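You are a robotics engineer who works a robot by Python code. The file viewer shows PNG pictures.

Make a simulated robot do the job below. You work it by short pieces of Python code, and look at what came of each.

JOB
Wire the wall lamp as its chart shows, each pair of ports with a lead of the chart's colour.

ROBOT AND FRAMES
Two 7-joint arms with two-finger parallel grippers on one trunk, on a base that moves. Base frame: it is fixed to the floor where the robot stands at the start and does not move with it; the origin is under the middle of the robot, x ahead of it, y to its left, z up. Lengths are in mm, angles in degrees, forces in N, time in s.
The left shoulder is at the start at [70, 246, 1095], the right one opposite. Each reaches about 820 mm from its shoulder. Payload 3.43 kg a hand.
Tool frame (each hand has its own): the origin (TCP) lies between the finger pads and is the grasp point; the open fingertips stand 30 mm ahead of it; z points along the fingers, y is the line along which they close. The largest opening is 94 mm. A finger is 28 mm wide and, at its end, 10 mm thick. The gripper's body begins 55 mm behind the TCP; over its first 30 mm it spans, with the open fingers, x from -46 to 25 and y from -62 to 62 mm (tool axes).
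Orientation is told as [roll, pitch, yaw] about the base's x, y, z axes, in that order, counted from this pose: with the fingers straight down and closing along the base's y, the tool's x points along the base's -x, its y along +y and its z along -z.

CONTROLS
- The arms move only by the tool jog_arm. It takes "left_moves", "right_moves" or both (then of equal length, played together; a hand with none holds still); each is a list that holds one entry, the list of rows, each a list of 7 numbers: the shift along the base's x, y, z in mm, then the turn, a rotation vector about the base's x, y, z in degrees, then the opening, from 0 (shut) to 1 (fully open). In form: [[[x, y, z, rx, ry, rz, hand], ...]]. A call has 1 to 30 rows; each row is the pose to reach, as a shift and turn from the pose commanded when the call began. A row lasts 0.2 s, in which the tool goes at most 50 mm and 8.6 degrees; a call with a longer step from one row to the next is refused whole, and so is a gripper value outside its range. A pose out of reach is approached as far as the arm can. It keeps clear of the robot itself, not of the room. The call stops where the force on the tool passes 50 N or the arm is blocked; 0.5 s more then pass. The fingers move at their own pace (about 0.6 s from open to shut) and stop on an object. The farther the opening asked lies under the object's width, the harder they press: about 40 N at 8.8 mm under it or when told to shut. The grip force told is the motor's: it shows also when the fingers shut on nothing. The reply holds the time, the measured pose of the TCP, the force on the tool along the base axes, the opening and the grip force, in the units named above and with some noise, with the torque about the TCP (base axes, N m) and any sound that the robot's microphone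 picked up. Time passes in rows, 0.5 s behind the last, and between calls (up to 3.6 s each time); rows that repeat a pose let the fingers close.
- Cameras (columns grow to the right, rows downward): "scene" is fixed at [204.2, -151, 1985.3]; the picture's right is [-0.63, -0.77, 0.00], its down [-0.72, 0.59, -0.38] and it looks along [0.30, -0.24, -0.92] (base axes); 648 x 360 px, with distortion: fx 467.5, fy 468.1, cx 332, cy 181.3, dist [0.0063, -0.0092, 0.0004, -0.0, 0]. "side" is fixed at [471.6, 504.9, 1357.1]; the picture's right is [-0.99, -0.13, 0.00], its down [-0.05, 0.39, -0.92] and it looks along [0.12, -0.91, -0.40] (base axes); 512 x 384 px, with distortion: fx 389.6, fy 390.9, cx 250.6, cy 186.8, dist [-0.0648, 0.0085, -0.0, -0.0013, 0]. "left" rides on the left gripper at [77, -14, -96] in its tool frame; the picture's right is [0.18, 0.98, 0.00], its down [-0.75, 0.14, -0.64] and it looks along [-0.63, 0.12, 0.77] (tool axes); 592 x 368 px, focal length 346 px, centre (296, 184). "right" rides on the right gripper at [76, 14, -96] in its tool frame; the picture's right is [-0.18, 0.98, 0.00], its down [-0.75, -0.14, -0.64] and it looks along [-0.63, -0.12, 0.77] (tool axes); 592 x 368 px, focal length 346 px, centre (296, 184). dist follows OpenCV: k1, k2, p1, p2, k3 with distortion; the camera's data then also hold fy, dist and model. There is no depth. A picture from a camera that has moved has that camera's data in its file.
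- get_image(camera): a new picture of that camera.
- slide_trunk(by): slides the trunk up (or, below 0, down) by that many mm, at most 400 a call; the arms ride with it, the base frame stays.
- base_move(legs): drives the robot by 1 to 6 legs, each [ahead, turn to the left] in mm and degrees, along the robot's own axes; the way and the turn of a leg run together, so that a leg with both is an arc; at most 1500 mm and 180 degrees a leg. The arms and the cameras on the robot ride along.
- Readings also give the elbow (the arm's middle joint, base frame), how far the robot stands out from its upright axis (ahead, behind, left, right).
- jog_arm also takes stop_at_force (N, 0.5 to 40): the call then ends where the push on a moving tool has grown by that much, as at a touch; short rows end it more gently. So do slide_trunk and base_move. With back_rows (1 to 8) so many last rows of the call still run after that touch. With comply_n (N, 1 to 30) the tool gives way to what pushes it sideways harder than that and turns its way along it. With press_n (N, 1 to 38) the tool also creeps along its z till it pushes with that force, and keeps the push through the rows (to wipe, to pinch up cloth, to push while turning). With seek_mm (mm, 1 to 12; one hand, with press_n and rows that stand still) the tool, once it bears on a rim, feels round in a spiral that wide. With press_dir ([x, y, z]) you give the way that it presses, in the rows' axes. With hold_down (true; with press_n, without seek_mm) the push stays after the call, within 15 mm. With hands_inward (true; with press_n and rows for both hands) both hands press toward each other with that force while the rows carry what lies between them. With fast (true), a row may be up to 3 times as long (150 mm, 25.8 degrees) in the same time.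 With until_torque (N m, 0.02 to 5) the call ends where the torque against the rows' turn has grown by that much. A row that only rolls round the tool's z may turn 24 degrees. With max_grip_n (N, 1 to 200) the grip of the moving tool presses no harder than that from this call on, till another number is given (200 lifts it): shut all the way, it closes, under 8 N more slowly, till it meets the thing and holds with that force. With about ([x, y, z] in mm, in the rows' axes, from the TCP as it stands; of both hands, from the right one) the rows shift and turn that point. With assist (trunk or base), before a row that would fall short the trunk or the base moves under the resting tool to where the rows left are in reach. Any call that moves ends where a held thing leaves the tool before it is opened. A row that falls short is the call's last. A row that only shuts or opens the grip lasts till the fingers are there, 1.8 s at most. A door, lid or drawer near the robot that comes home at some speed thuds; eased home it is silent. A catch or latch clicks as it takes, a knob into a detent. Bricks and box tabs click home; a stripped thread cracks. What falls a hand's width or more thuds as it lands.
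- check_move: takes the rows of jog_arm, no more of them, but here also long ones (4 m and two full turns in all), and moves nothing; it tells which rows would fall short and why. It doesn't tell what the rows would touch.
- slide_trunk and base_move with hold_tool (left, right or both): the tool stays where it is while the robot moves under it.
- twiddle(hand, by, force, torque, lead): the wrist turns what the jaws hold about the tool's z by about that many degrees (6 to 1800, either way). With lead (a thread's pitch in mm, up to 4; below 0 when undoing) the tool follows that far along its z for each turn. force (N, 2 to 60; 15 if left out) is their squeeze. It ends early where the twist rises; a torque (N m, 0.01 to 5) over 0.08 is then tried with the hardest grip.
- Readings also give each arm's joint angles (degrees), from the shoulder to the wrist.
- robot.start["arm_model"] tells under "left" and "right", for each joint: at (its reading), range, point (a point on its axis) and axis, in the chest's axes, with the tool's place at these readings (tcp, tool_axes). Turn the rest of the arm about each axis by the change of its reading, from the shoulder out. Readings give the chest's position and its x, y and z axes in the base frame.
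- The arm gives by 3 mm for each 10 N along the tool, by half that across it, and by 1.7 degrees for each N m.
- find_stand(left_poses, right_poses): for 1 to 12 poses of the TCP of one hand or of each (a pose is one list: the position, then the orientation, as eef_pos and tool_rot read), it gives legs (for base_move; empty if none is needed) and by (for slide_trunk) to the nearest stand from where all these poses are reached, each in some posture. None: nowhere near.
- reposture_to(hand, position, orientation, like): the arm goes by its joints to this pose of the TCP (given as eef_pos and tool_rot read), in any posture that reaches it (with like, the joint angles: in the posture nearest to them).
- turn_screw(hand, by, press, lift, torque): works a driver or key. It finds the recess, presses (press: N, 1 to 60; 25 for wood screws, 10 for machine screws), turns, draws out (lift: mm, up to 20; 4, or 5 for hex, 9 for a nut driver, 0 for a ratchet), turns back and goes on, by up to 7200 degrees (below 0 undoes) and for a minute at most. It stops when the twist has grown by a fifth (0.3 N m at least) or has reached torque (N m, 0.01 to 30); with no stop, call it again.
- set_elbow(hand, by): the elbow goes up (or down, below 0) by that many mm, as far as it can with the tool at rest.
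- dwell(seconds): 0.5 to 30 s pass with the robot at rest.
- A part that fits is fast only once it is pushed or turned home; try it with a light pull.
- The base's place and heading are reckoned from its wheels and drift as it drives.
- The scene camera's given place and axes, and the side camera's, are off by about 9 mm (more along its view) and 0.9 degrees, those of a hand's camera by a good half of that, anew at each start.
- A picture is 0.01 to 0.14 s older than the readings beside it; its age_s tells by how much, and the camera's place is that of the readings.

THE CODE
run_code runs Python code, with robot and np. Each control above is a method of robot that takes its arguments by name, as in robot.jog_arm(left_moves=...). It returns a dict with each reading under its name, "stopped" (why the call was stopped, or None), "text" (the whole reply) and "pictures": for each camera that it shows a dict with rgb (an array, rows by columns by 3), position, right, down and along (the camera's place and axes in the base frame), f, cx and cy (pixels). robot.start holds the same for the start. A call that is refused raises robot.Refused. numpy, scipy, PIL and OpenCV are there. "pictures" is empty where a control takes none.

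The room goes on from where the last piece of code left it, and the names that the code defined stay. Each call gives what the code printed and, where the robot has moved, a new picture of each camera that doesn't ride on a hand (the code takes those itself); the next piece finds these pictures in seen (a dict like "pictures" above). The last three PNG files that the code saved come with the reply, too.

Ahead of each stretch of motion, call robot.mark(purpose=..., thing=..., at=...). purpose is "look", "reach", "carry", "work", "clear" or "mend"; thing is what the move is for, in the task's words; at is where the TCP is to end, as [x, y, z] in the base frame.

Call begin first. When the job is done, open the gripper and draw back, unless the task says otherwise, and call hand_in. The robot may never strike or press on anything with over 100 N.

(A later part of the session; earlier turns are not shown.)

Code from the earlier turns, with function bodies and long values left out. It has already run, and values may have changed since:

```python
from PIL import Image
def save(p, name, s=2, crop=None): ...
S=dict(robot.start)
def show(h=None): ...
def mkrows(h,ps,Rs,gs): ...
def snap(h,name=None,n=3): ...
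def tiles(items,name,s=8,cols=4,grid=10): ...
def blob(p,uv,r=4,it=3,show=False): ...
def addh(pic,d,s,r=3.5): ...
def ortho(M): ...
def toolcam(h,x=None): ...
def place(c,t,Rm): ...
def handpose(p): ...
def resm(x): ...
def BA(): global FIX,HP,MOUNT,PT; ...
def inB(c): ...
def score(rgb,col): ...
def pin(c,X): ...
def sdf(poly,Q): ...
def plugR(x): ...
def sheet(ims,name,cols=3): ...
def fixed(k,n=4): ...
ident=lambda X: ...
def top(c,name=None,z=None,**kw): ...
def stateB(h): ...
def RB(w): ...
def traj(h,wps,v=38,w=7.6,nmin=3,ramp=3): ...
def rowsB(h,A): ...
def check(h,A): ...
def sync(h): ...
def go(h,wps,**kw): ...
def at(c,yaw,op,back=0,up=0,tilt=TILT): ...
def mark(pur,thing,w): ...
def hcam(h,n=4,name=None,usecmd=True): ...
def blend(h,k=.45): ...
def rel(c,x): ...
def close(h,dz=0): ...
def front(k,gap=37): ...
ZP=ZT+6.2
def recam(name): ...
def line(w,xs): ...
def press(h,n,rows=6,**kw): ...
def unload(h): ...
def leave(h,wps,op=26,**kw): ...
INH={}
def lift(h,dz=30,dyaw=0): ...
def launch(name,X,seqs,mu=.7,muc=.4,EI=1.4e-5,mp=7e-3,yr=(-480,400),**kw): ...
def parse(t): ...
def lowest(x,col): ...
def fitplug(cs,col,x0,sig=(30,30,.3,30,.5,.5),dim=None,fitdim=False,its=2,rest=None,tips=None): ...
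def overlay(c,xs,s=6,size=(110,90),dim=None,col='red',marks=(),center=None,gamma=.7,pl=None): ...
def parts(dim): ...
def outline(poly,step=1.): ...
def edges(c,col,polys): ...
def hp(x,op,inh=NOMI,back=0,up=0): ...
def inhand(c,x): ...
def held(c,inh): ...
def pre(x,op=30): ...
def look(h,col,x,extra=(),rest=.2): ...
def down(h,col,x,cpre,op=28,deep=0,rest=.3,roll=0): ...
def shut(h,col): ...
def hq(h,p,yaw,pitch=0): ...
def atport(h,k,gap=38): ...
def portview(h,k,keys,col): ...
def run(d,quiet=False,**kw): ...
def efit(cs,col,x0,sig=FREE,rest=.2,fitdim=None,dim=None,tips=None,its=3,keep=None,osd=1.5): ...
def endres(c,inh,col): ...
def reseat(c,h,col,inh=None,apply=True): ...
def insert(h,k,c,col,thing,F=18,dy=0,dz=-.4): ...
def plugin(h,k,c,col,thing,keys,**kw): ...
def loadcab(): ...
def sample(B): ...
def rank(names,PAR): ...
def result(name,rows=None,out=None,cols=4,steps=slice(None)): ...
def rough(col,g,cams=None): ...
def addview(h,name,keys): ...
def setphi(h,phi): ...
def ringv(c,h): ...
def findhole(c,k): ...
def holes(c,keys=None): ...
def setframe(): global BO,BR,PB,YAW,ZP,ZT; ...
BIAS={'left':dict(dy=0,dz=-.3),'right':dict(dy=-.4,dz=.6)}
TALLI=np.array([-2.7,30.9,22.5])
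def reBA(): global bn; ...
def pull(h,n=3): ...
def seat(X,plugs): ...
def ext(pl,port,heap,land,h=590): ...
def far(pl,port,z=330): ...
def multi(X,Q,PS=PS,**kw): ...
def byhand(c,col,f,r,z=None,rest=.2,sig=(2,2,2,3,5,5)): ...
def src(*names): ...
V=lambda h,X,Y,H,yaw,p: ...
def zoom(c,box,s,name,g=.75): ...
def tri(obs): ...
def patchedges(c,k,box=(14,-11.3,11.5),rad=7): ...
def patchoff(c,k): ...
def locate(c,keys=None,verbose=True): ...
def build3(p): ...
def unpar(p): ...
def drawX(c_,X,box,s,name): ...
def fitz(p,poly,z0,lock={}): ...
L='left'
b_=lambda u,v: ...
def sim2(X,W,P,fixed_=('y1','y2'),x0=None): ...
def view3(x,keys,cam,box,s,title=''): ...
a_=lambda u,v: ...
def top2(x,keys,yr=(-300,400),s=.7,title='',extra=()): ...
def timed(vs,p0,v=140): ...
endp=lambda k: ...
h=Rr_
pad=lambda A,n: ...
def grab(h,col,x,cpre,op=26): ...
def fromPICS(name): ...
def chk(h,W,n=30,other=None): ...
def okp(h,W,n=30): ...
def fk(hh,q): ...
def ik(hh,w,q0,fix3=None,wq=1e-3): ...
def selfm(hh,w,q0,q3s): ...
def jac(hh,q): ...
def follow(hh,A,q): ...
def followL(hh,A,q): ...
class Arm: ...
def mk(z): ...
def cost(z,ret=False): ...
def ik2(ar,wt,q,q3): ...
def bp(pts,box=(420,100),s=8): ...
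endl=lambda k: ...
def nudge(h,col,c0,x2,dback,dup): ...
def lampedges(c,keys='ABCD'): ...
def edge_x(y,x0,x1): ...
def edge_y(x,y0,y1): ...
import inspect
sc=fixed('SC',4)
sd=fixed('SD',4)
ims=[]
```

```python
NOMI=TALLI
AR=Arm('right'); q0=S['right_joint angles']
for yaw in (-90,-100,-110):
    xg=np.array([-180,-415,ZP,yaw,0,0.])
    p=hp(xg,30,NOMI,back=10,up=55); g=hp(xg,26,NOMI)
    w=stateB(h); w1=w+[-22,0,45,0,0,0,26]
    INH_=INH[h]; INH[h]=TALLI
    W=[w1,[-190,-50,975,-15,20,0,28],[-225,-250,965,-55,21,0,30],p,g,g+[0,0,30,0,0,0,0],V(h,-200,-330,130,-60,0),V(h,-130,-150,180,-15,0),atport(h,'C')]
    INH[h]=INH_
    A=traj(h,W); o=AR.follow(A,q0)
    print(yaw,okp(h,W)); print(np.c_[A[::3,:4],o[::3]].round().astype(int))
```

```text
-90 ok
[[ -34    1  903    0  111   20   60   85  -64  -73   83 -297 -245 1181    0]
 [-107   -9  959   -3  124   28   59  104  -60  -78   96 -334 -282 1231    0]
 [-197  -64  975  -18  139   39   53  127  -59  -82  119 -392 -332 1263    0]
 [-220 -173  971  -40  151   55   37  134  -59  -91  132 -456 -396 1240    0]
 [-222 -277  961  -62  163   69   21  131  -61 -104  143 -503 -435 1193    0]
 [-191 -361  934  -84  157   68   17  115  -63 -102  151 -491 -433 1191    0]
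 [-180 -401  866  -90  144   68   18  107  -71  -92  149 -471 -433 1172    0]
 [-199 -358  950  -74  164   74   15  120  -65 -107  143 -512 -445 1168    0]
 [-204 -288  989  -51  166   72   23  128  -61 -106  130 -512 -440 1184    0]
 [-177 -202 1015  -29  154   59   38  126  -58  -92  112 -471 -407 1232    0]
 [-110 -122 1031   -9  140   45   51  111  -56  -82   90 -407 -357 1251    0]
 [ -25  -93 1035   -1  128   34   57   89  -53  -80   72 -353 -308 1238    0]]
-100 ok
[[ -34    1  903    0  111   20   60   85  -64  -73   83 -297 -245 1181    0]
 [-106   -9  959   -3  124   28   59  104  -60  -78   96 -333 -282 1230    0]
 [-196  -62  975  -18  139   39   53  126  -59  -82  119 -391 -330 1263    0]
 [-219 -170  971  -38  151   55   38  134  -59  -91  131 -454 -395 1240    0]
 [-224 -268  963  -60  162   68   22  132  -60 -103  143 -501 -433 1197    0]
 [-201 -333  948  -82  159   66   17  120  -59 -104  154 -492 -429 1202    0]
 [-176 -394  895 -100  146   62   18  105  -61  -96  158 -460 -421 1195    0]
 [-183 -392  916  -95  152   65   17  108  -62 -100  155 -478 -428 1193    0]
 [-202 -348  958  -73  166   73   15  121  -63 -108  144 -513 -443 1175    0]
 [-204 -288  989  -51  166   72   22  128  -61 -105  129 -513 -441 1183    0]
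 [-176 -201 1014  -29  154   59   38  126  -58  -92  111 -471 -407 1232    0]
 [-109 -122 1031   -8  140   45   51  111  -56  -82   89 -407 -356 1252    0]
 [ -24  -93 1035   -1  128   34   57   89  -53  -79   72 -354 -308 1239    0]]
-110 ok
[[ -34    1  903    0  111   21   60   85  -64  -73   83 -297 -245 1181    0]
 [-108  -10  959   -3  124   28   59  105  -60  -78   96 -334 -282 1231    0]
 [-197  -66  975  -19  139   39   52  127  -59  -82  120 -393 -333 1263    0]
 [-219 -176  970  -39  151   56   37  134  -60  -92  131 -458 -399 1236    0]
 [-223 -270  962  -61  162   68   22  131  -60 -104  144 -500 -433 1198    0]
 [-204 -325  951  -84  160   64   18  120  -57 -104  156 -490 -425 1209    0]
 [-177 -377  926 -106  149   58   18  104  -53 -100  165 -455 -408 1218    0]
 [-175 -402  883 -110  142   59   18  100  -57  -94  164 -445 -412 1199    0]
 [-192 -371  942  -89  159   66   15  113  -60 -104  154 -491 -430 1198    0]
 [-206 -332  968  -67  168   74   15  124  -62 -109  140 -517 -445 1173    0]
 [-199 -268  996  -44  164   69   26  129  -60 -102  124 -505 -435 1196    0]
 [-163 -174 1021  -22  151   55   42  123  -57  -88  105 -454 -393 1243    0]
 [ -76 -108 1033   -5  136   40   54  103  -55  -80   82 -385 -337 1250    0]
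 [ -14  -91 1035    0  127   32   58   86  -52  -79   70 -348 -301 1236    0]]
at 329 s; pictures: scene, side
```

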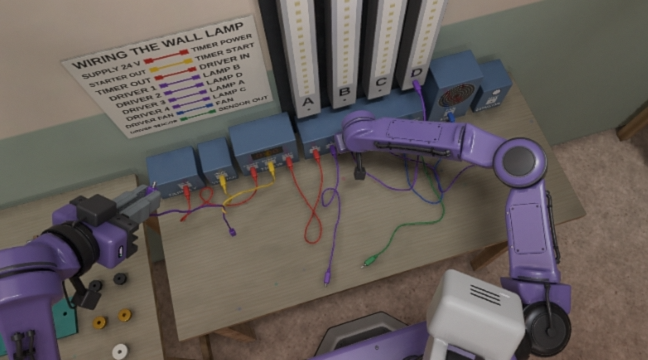

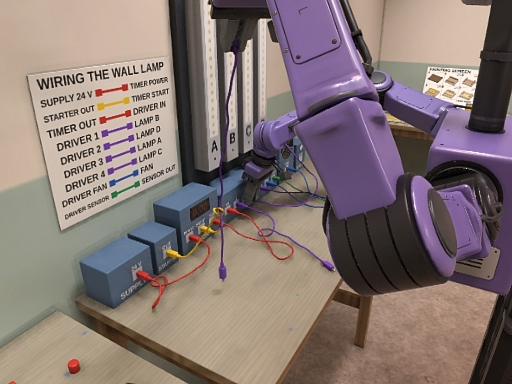

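```python
xg=np.array([-180,-415,ZP,-100,0,0.])
p=hp(xg,30,NOMI,back=10,up=55)
unload(h); mark('reach','purple lead (DRIVER 4 - LAMP C)',p)
A=leave(h,[[-190,-50,975,-15,20,0,28],[-225,-250,965,-55,21,0,30],p]); print(len(A))
r=run({h:A}); blend(h)
c=hcam(h); save(c,'right.png',2)
sc=fixed('SC',4); top(sc,'top.png')
```

```text
21
right err [-1.6 -2.5  0.4] [-0.2 -0.1  0.7]
right B [-177.3 -393.5  907.7] rpyB [  0.2 -22.7 -99.4] F(B) [ 0.6 -0.4 -0.3] open 29.7 grip 0.2 q [142, 68, 26, 105, -62, -104, 161]
t 333.6 stopped None
at 334 s; pictures: scene, side, right.png, top.png
```

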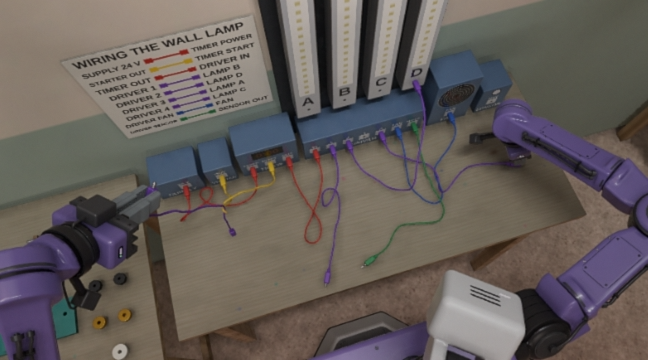

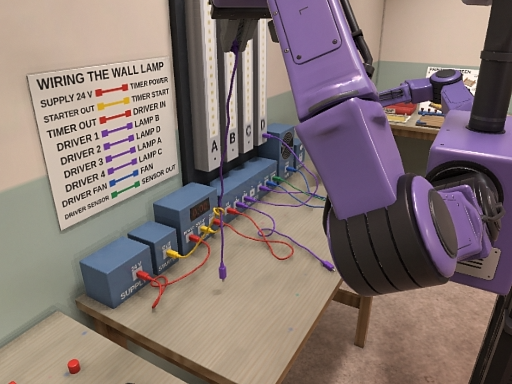

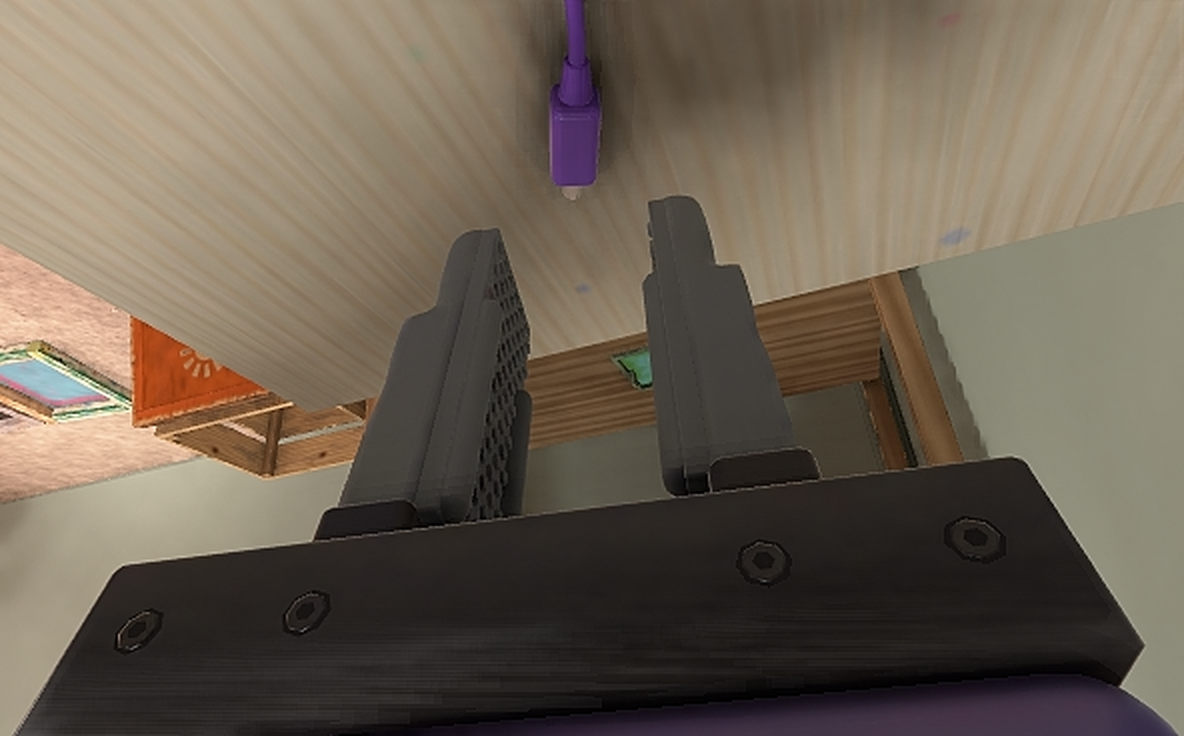

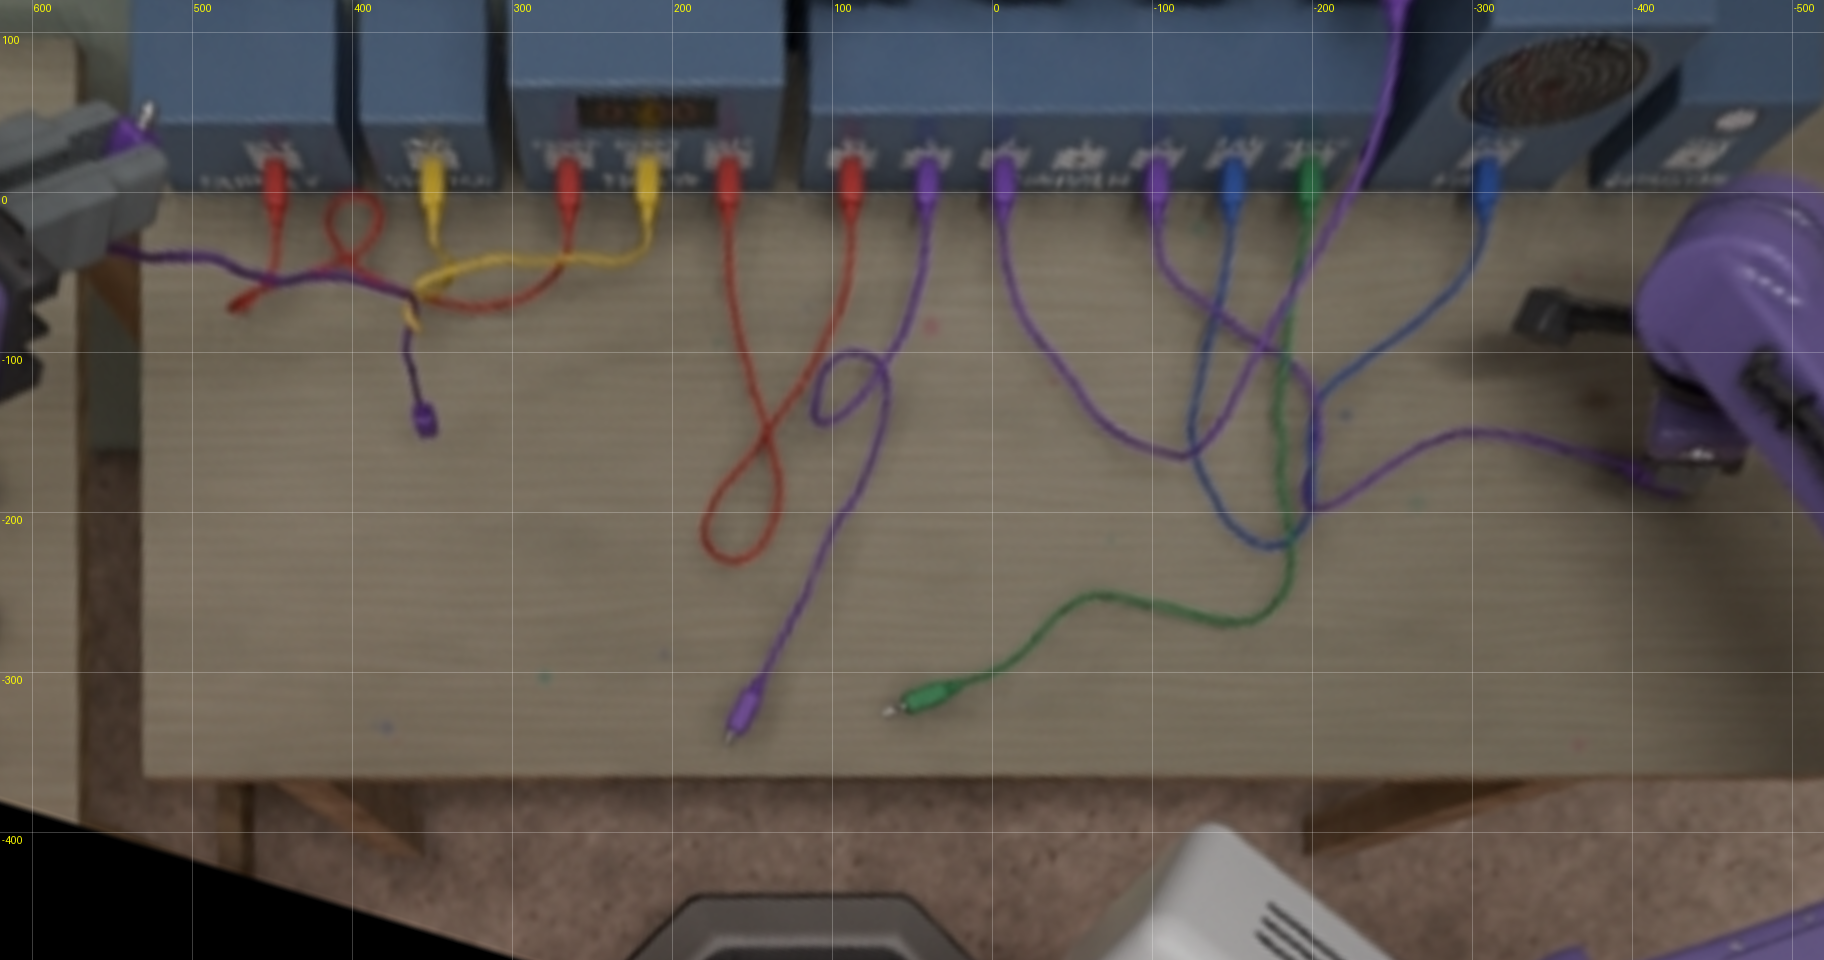

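```python
h=L
W=[V(h,-215,300,450,-45,25),V(h,-200,170,325,-45,15),V(h,-165,45,175,-38,5),V(h,-135,-5,115,-27,0)]
print(okp(h,W+[V(h,-90,-40,65,-8,0),atport(h,'d3')]))
AL=Arm('left'); A=traj(h,W+[V(h,-90,-40,65,-8,0),atport(h,'d3')],v=28); o=AL.follow(A,S['left_joint angles']); print(np.c_[A[::3,:5],o[::3]].round().astype(int))
```

```text
ok
[[-240  397 1341  -42   50  153   74   86   96  -17 -112   34 -516  594 1189    0]
 [-233  335 1303  -45   44  150   70   84  104  -19 -107   36 -502  587 1201    0]
 [-225  270 1253  -45   39  147   65   82  112  -25  -98   40 -483  575 1215    0]
 [-218  210 1197  -45   35  143   58   80  117  -33  -89   44 -456  555 1231    0]
 [-207  154 1138  -45   31  138   48   77  119  -41  -81   49 -418  521 1248    0]
 [-193  101 1077  -42   27  133   36   73  116  -49  -74   56 -377  471 1259    0]
 [-174   48 1016  -37   22  128   21   69  107  -54  -70   63 -338  404 1256    0]
 [-143   -3  959  -26   18  122    5   65   91  -52  -69   72 -313  322 1236    0]
 [ -93  -41  908   -6   18  114  -11   58   69  -50  -71   86 -305  244 1195    0]
 [ -49  -46  892    0   18  107  -18   56   51  -47  -75   84 -304  214 1154    0]]
at 334 s; pictures: scene, side
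```

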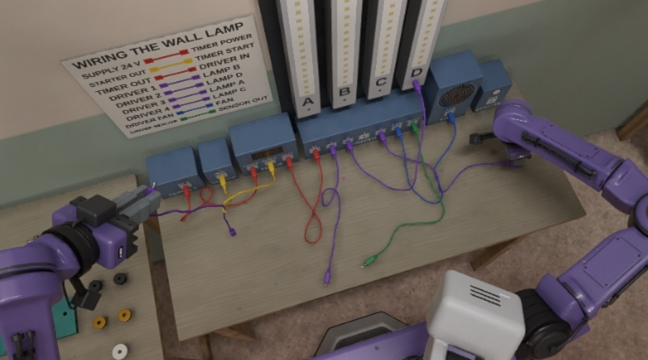

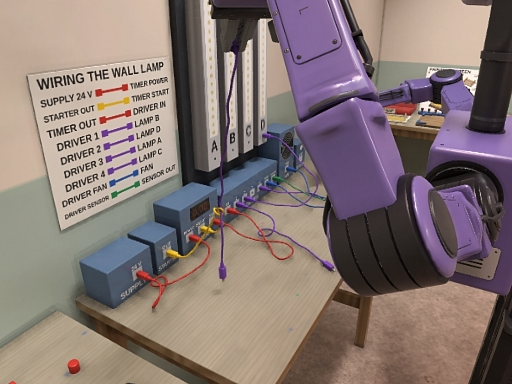

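```python
mark('carry','purple lead (DRIVER 3 - LAMP A)',atport(h,'d3'))
r=go(h,W,v=28); 
sc=fixed('SC',4); top(sc,'top.png'); sd=fixed('SD',4); zoom(sd,(130,130,370,330),5,'sd.png'); c=hcam(h); save(c,'left.png',2)
```

```text
left err [-0.7 -0.1  0.7] [-0.1  0.  -0. ]
left B [-145.6   -0.1  963.5] rpyB [ -0.1 -17.8 -27. ] F(B) [-0.8  0.1  0.5] open 11.7 grip 40.2 q [122, 6, 65, 92, -52, -69, 72]
t 338.7 stopped None
at 339 s; pictures: scene, side, top.png, sd.png, left.png
```

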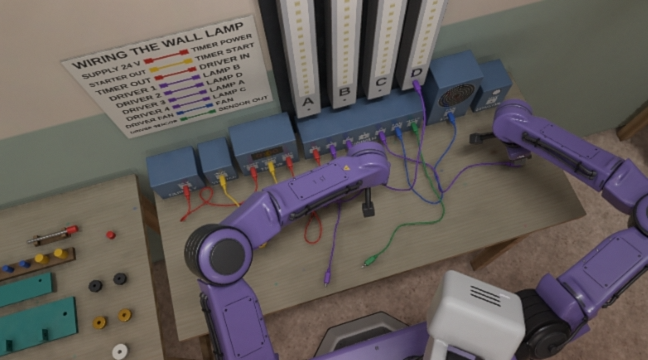

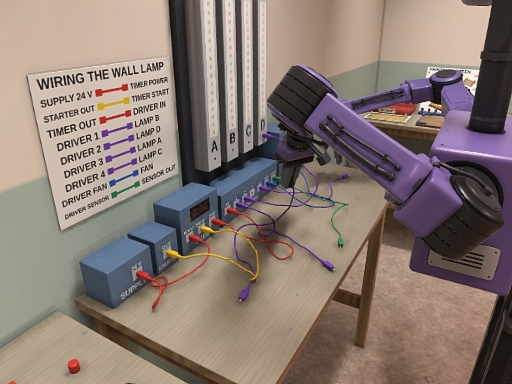

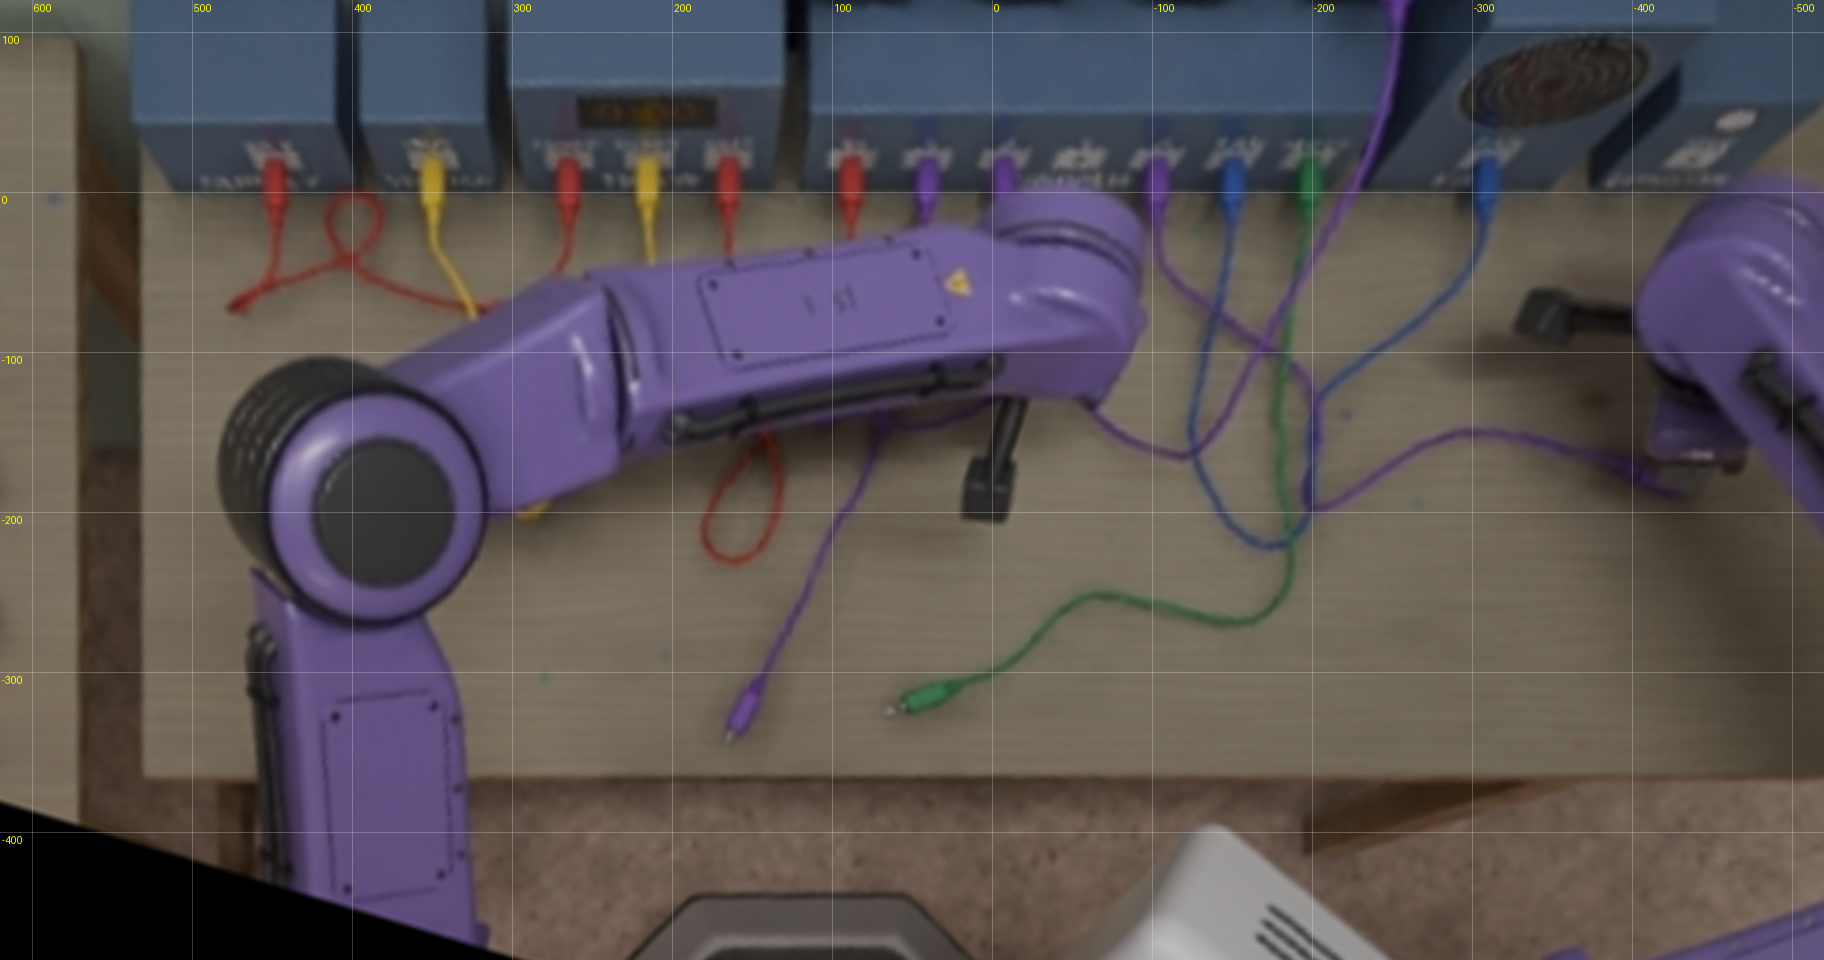

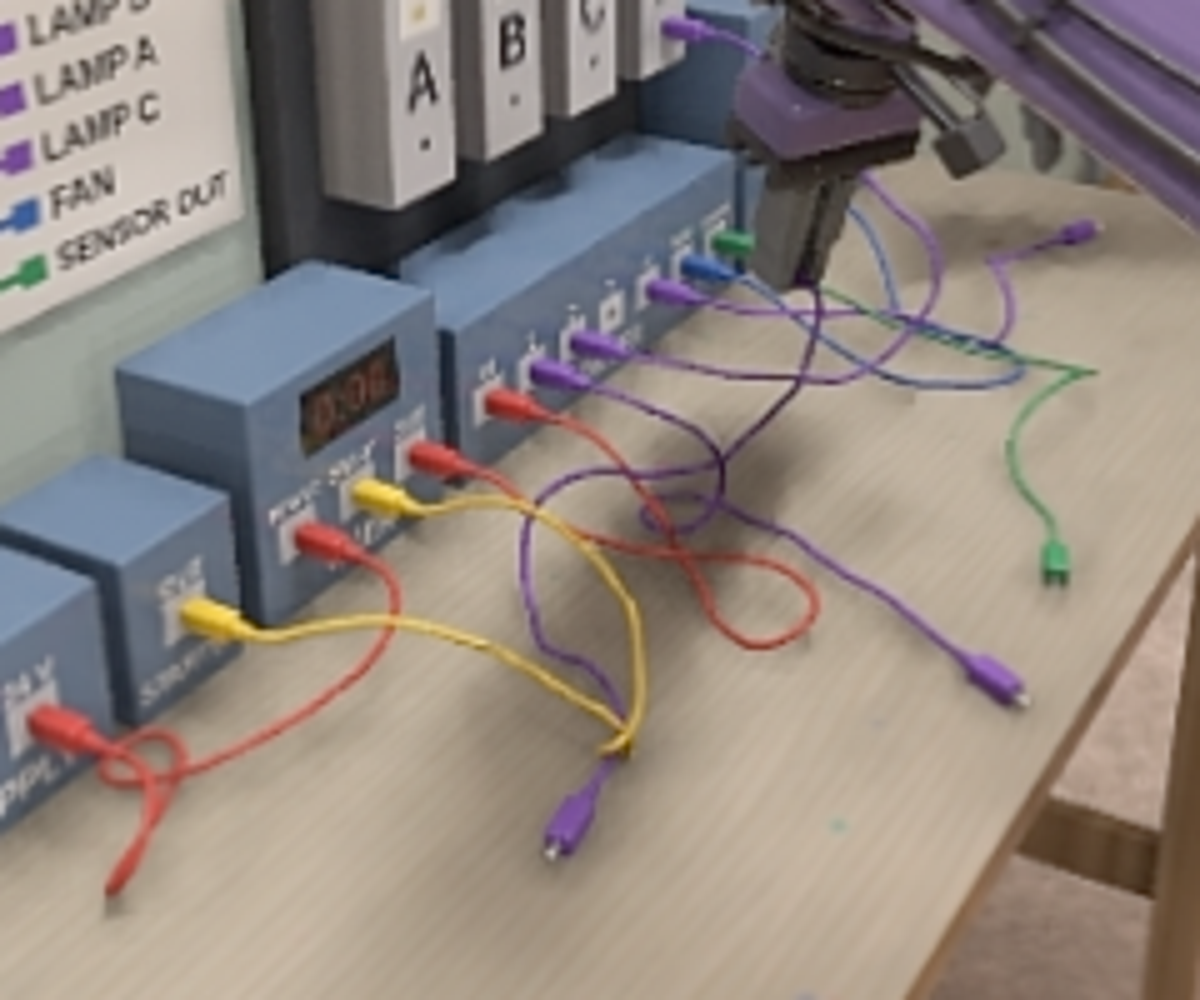

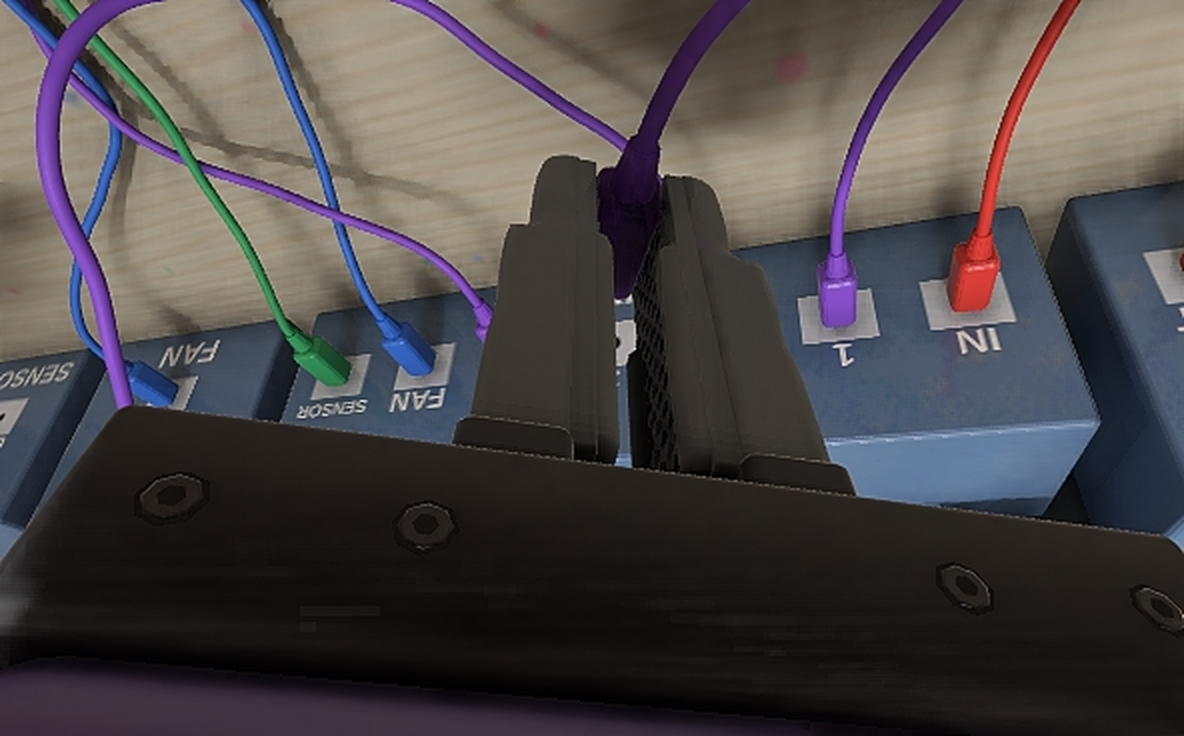

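```python
sd=fixed('SD',12); zoom(sd,(220,205,300,265),14,'a.png'); zoom(sd,(215,250,285,310),14,'b.png')
```

```text
at 339 s; pictures: a.png, b.png
```

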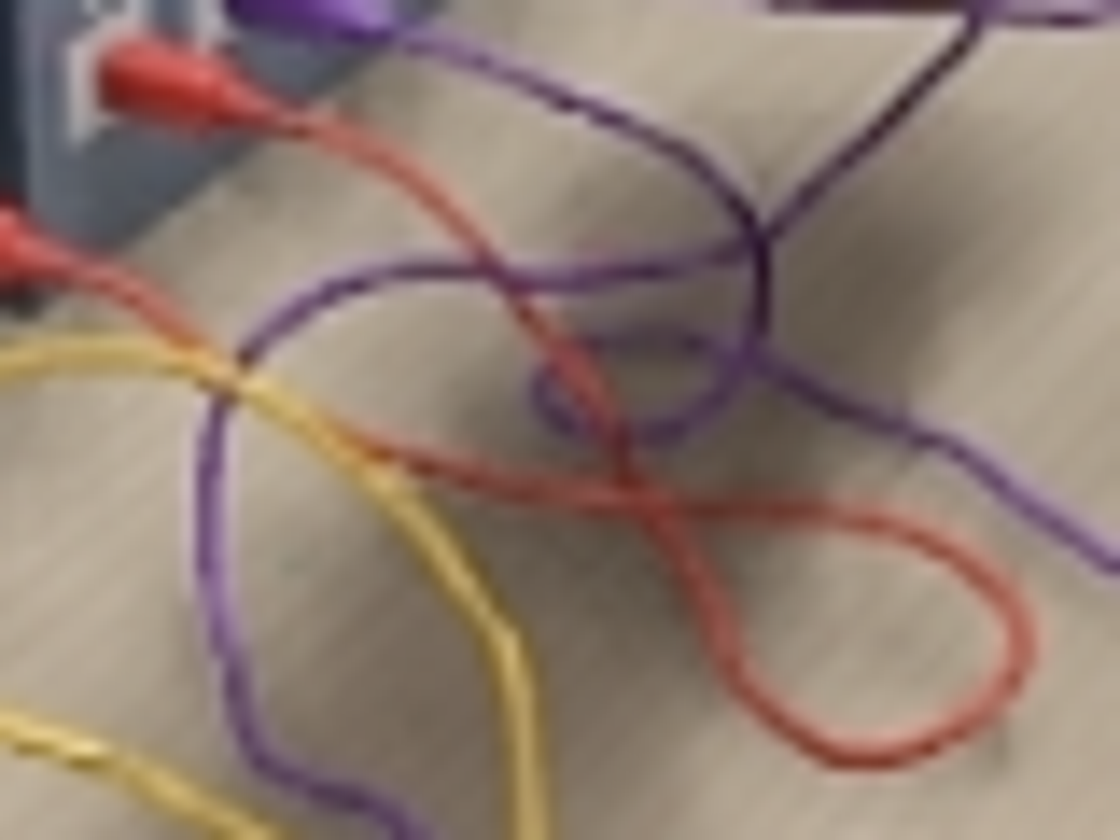

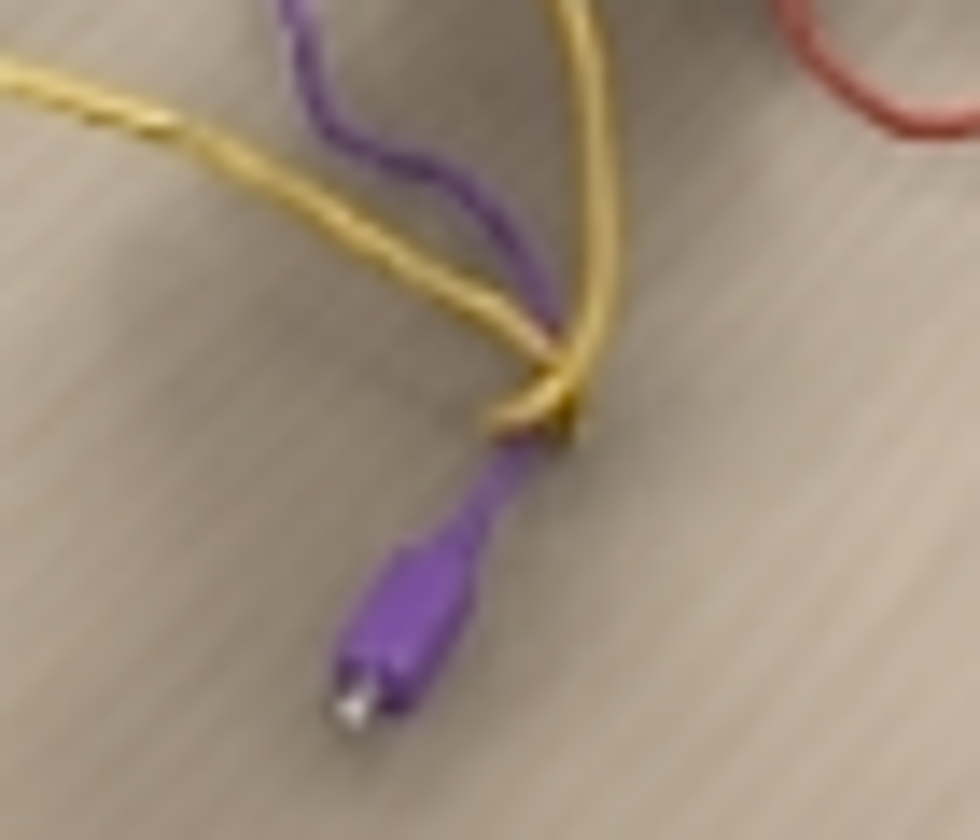

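```python
blend(h)
W=[V(h,-90,-38,68,-8,0),atport(h,'d3')]
mark('carry','purple lead (DRIVER 3 - LAMP A)',W[-1])
r=go(h,W,v=26); blend(h)
c=hcam(h); reseat(c,h,'purple',apply=False)
c,d=portview(h,'d3',None,'purple')
```

```text
left err [-0.8  2.1  0. ] [ 0.1 -0.4 -0.1]
left B [-50.  -43.7 892.5] rpyB [  0.1 -18.2  -0.1] F(B) [-0.2 -0.2 -0.1] open 11.7 grip 39.6 q [108, -17, 55, 52, -46, -74, 84]
t 340.9 stopped None
end residuals [-0.51 -1.13] (8, 5) -> [-1.83 31.14 20.08]
tcp by [] 14 edges [-50.8  -44.14 891.66] shift [-0.49 -0.4  -0.55] res [ 0.  -0.   0.2  0.  -0.   0.   0.  -0.1 -0.  -0.1  0.   0.1 -0.1  0. ]
plug [-39.41 -44.13 862.56  -0.1    0.46   0.05] tip-hole [-16.41   1.63  -0.54]
at 342 s; pictures: scene, side, left.png, t.png
```

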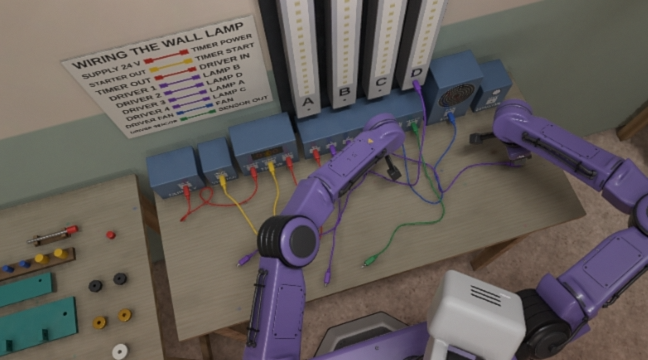

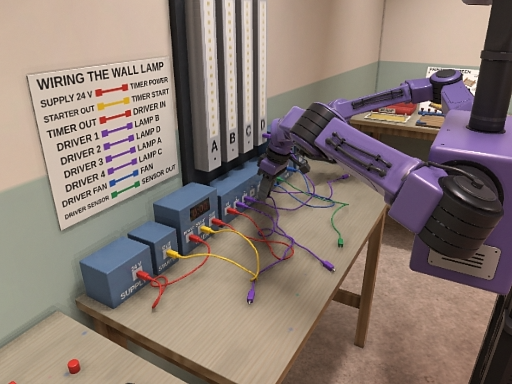

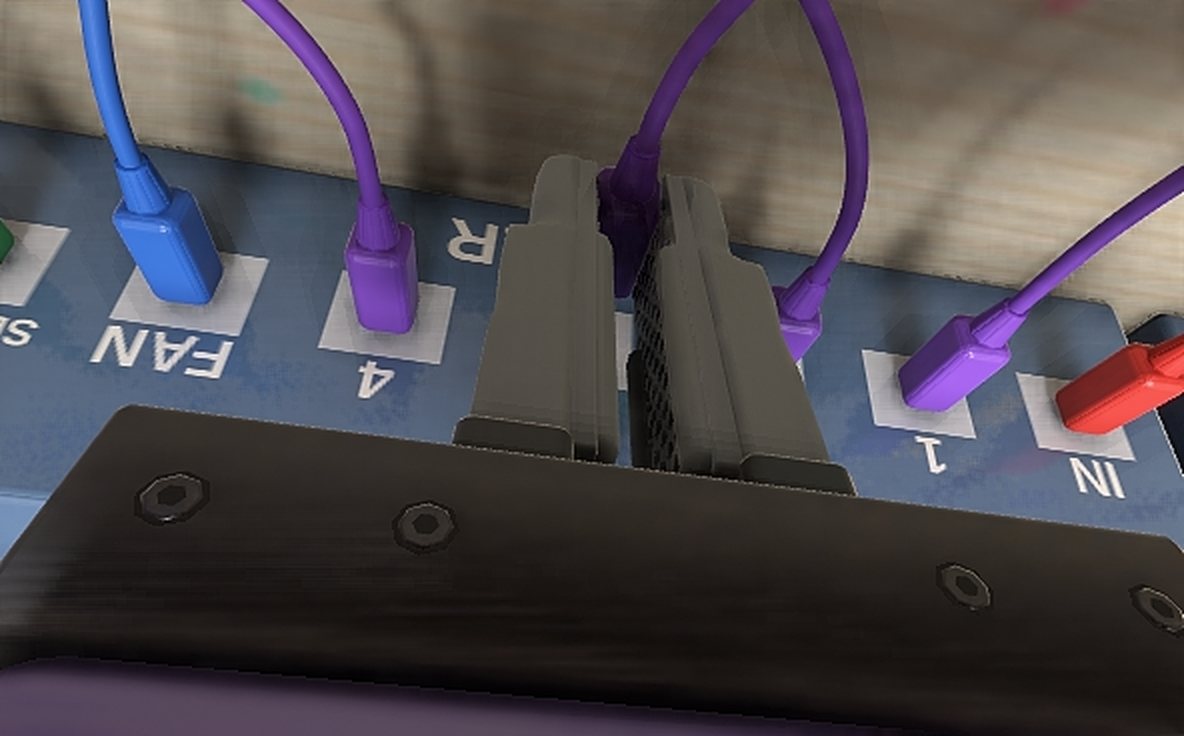

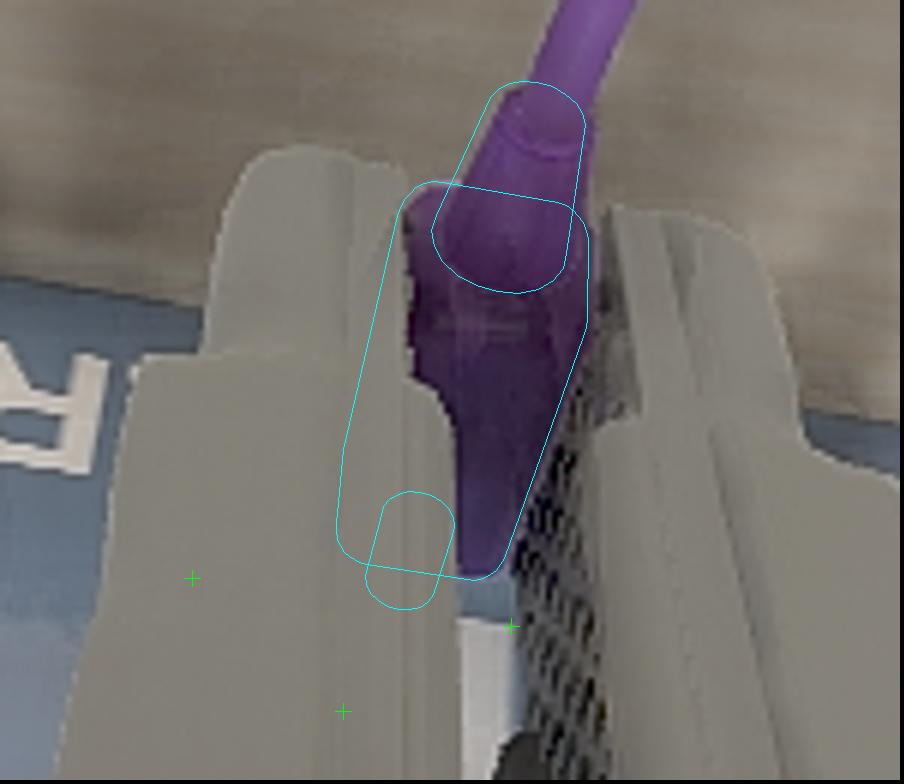

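```python
INH[h]=np.array([-1.8,31.15,19.0])
c2=plugin(h,'d3',c,'purple','purple lead into DRIVER 3',None,**BIAS[h])
sd=fixed('SD',12); zoom(sd,(190,180,330,310),8,'a.png'); sc=fixed('SC',6); top(sc,'top.png')
```

```text
left err [-9.5 -0.1 -1. ] [0.2 0.7 0.1]
left B [-24.2 -46.6 891.7] rpyB [  0.2 -18.1   0.1] F(B) [-5.4  3.2  1.3] open 11.7 grip 39.8 q [101, -22, 56, 37, -46, -79, 78]
t 345.5 stopped stopped in row 14 (left hand): the force on the tool changed by as much as was asked; the commanded pose now lies on the row's line, as far along as the tool got
['heard: snap', "stopped in row 14 (left hand): the force on the tool changed by as much as was asked; the commanded pose now lies on the row's line, as far along as the tool got"]
expected seat [-26.4 -45.8 891.9]
tcp by [] 11 edges [-24.54 -46.15 892.07] shift [-0.4   0.76  0.19] res [-0.1 -0.   0.   0.1  0.1  0.  -0.1  0.  -0.   0.  -0.2]
pull force [-0.7  3.9 -0.3] X [-24.3 -46.7 891.5]
tcp by [] 12 edges [-24.78 -46.39 891.8 ] shift [-0.2   0.39  0.08] res [-0.1  0.   0.   0.  -0.   0.   0.  -0.1 -0.   0.   0.  -0. ]
at 347 s; pictures: scene, side, left.png, a.png, top.png
```

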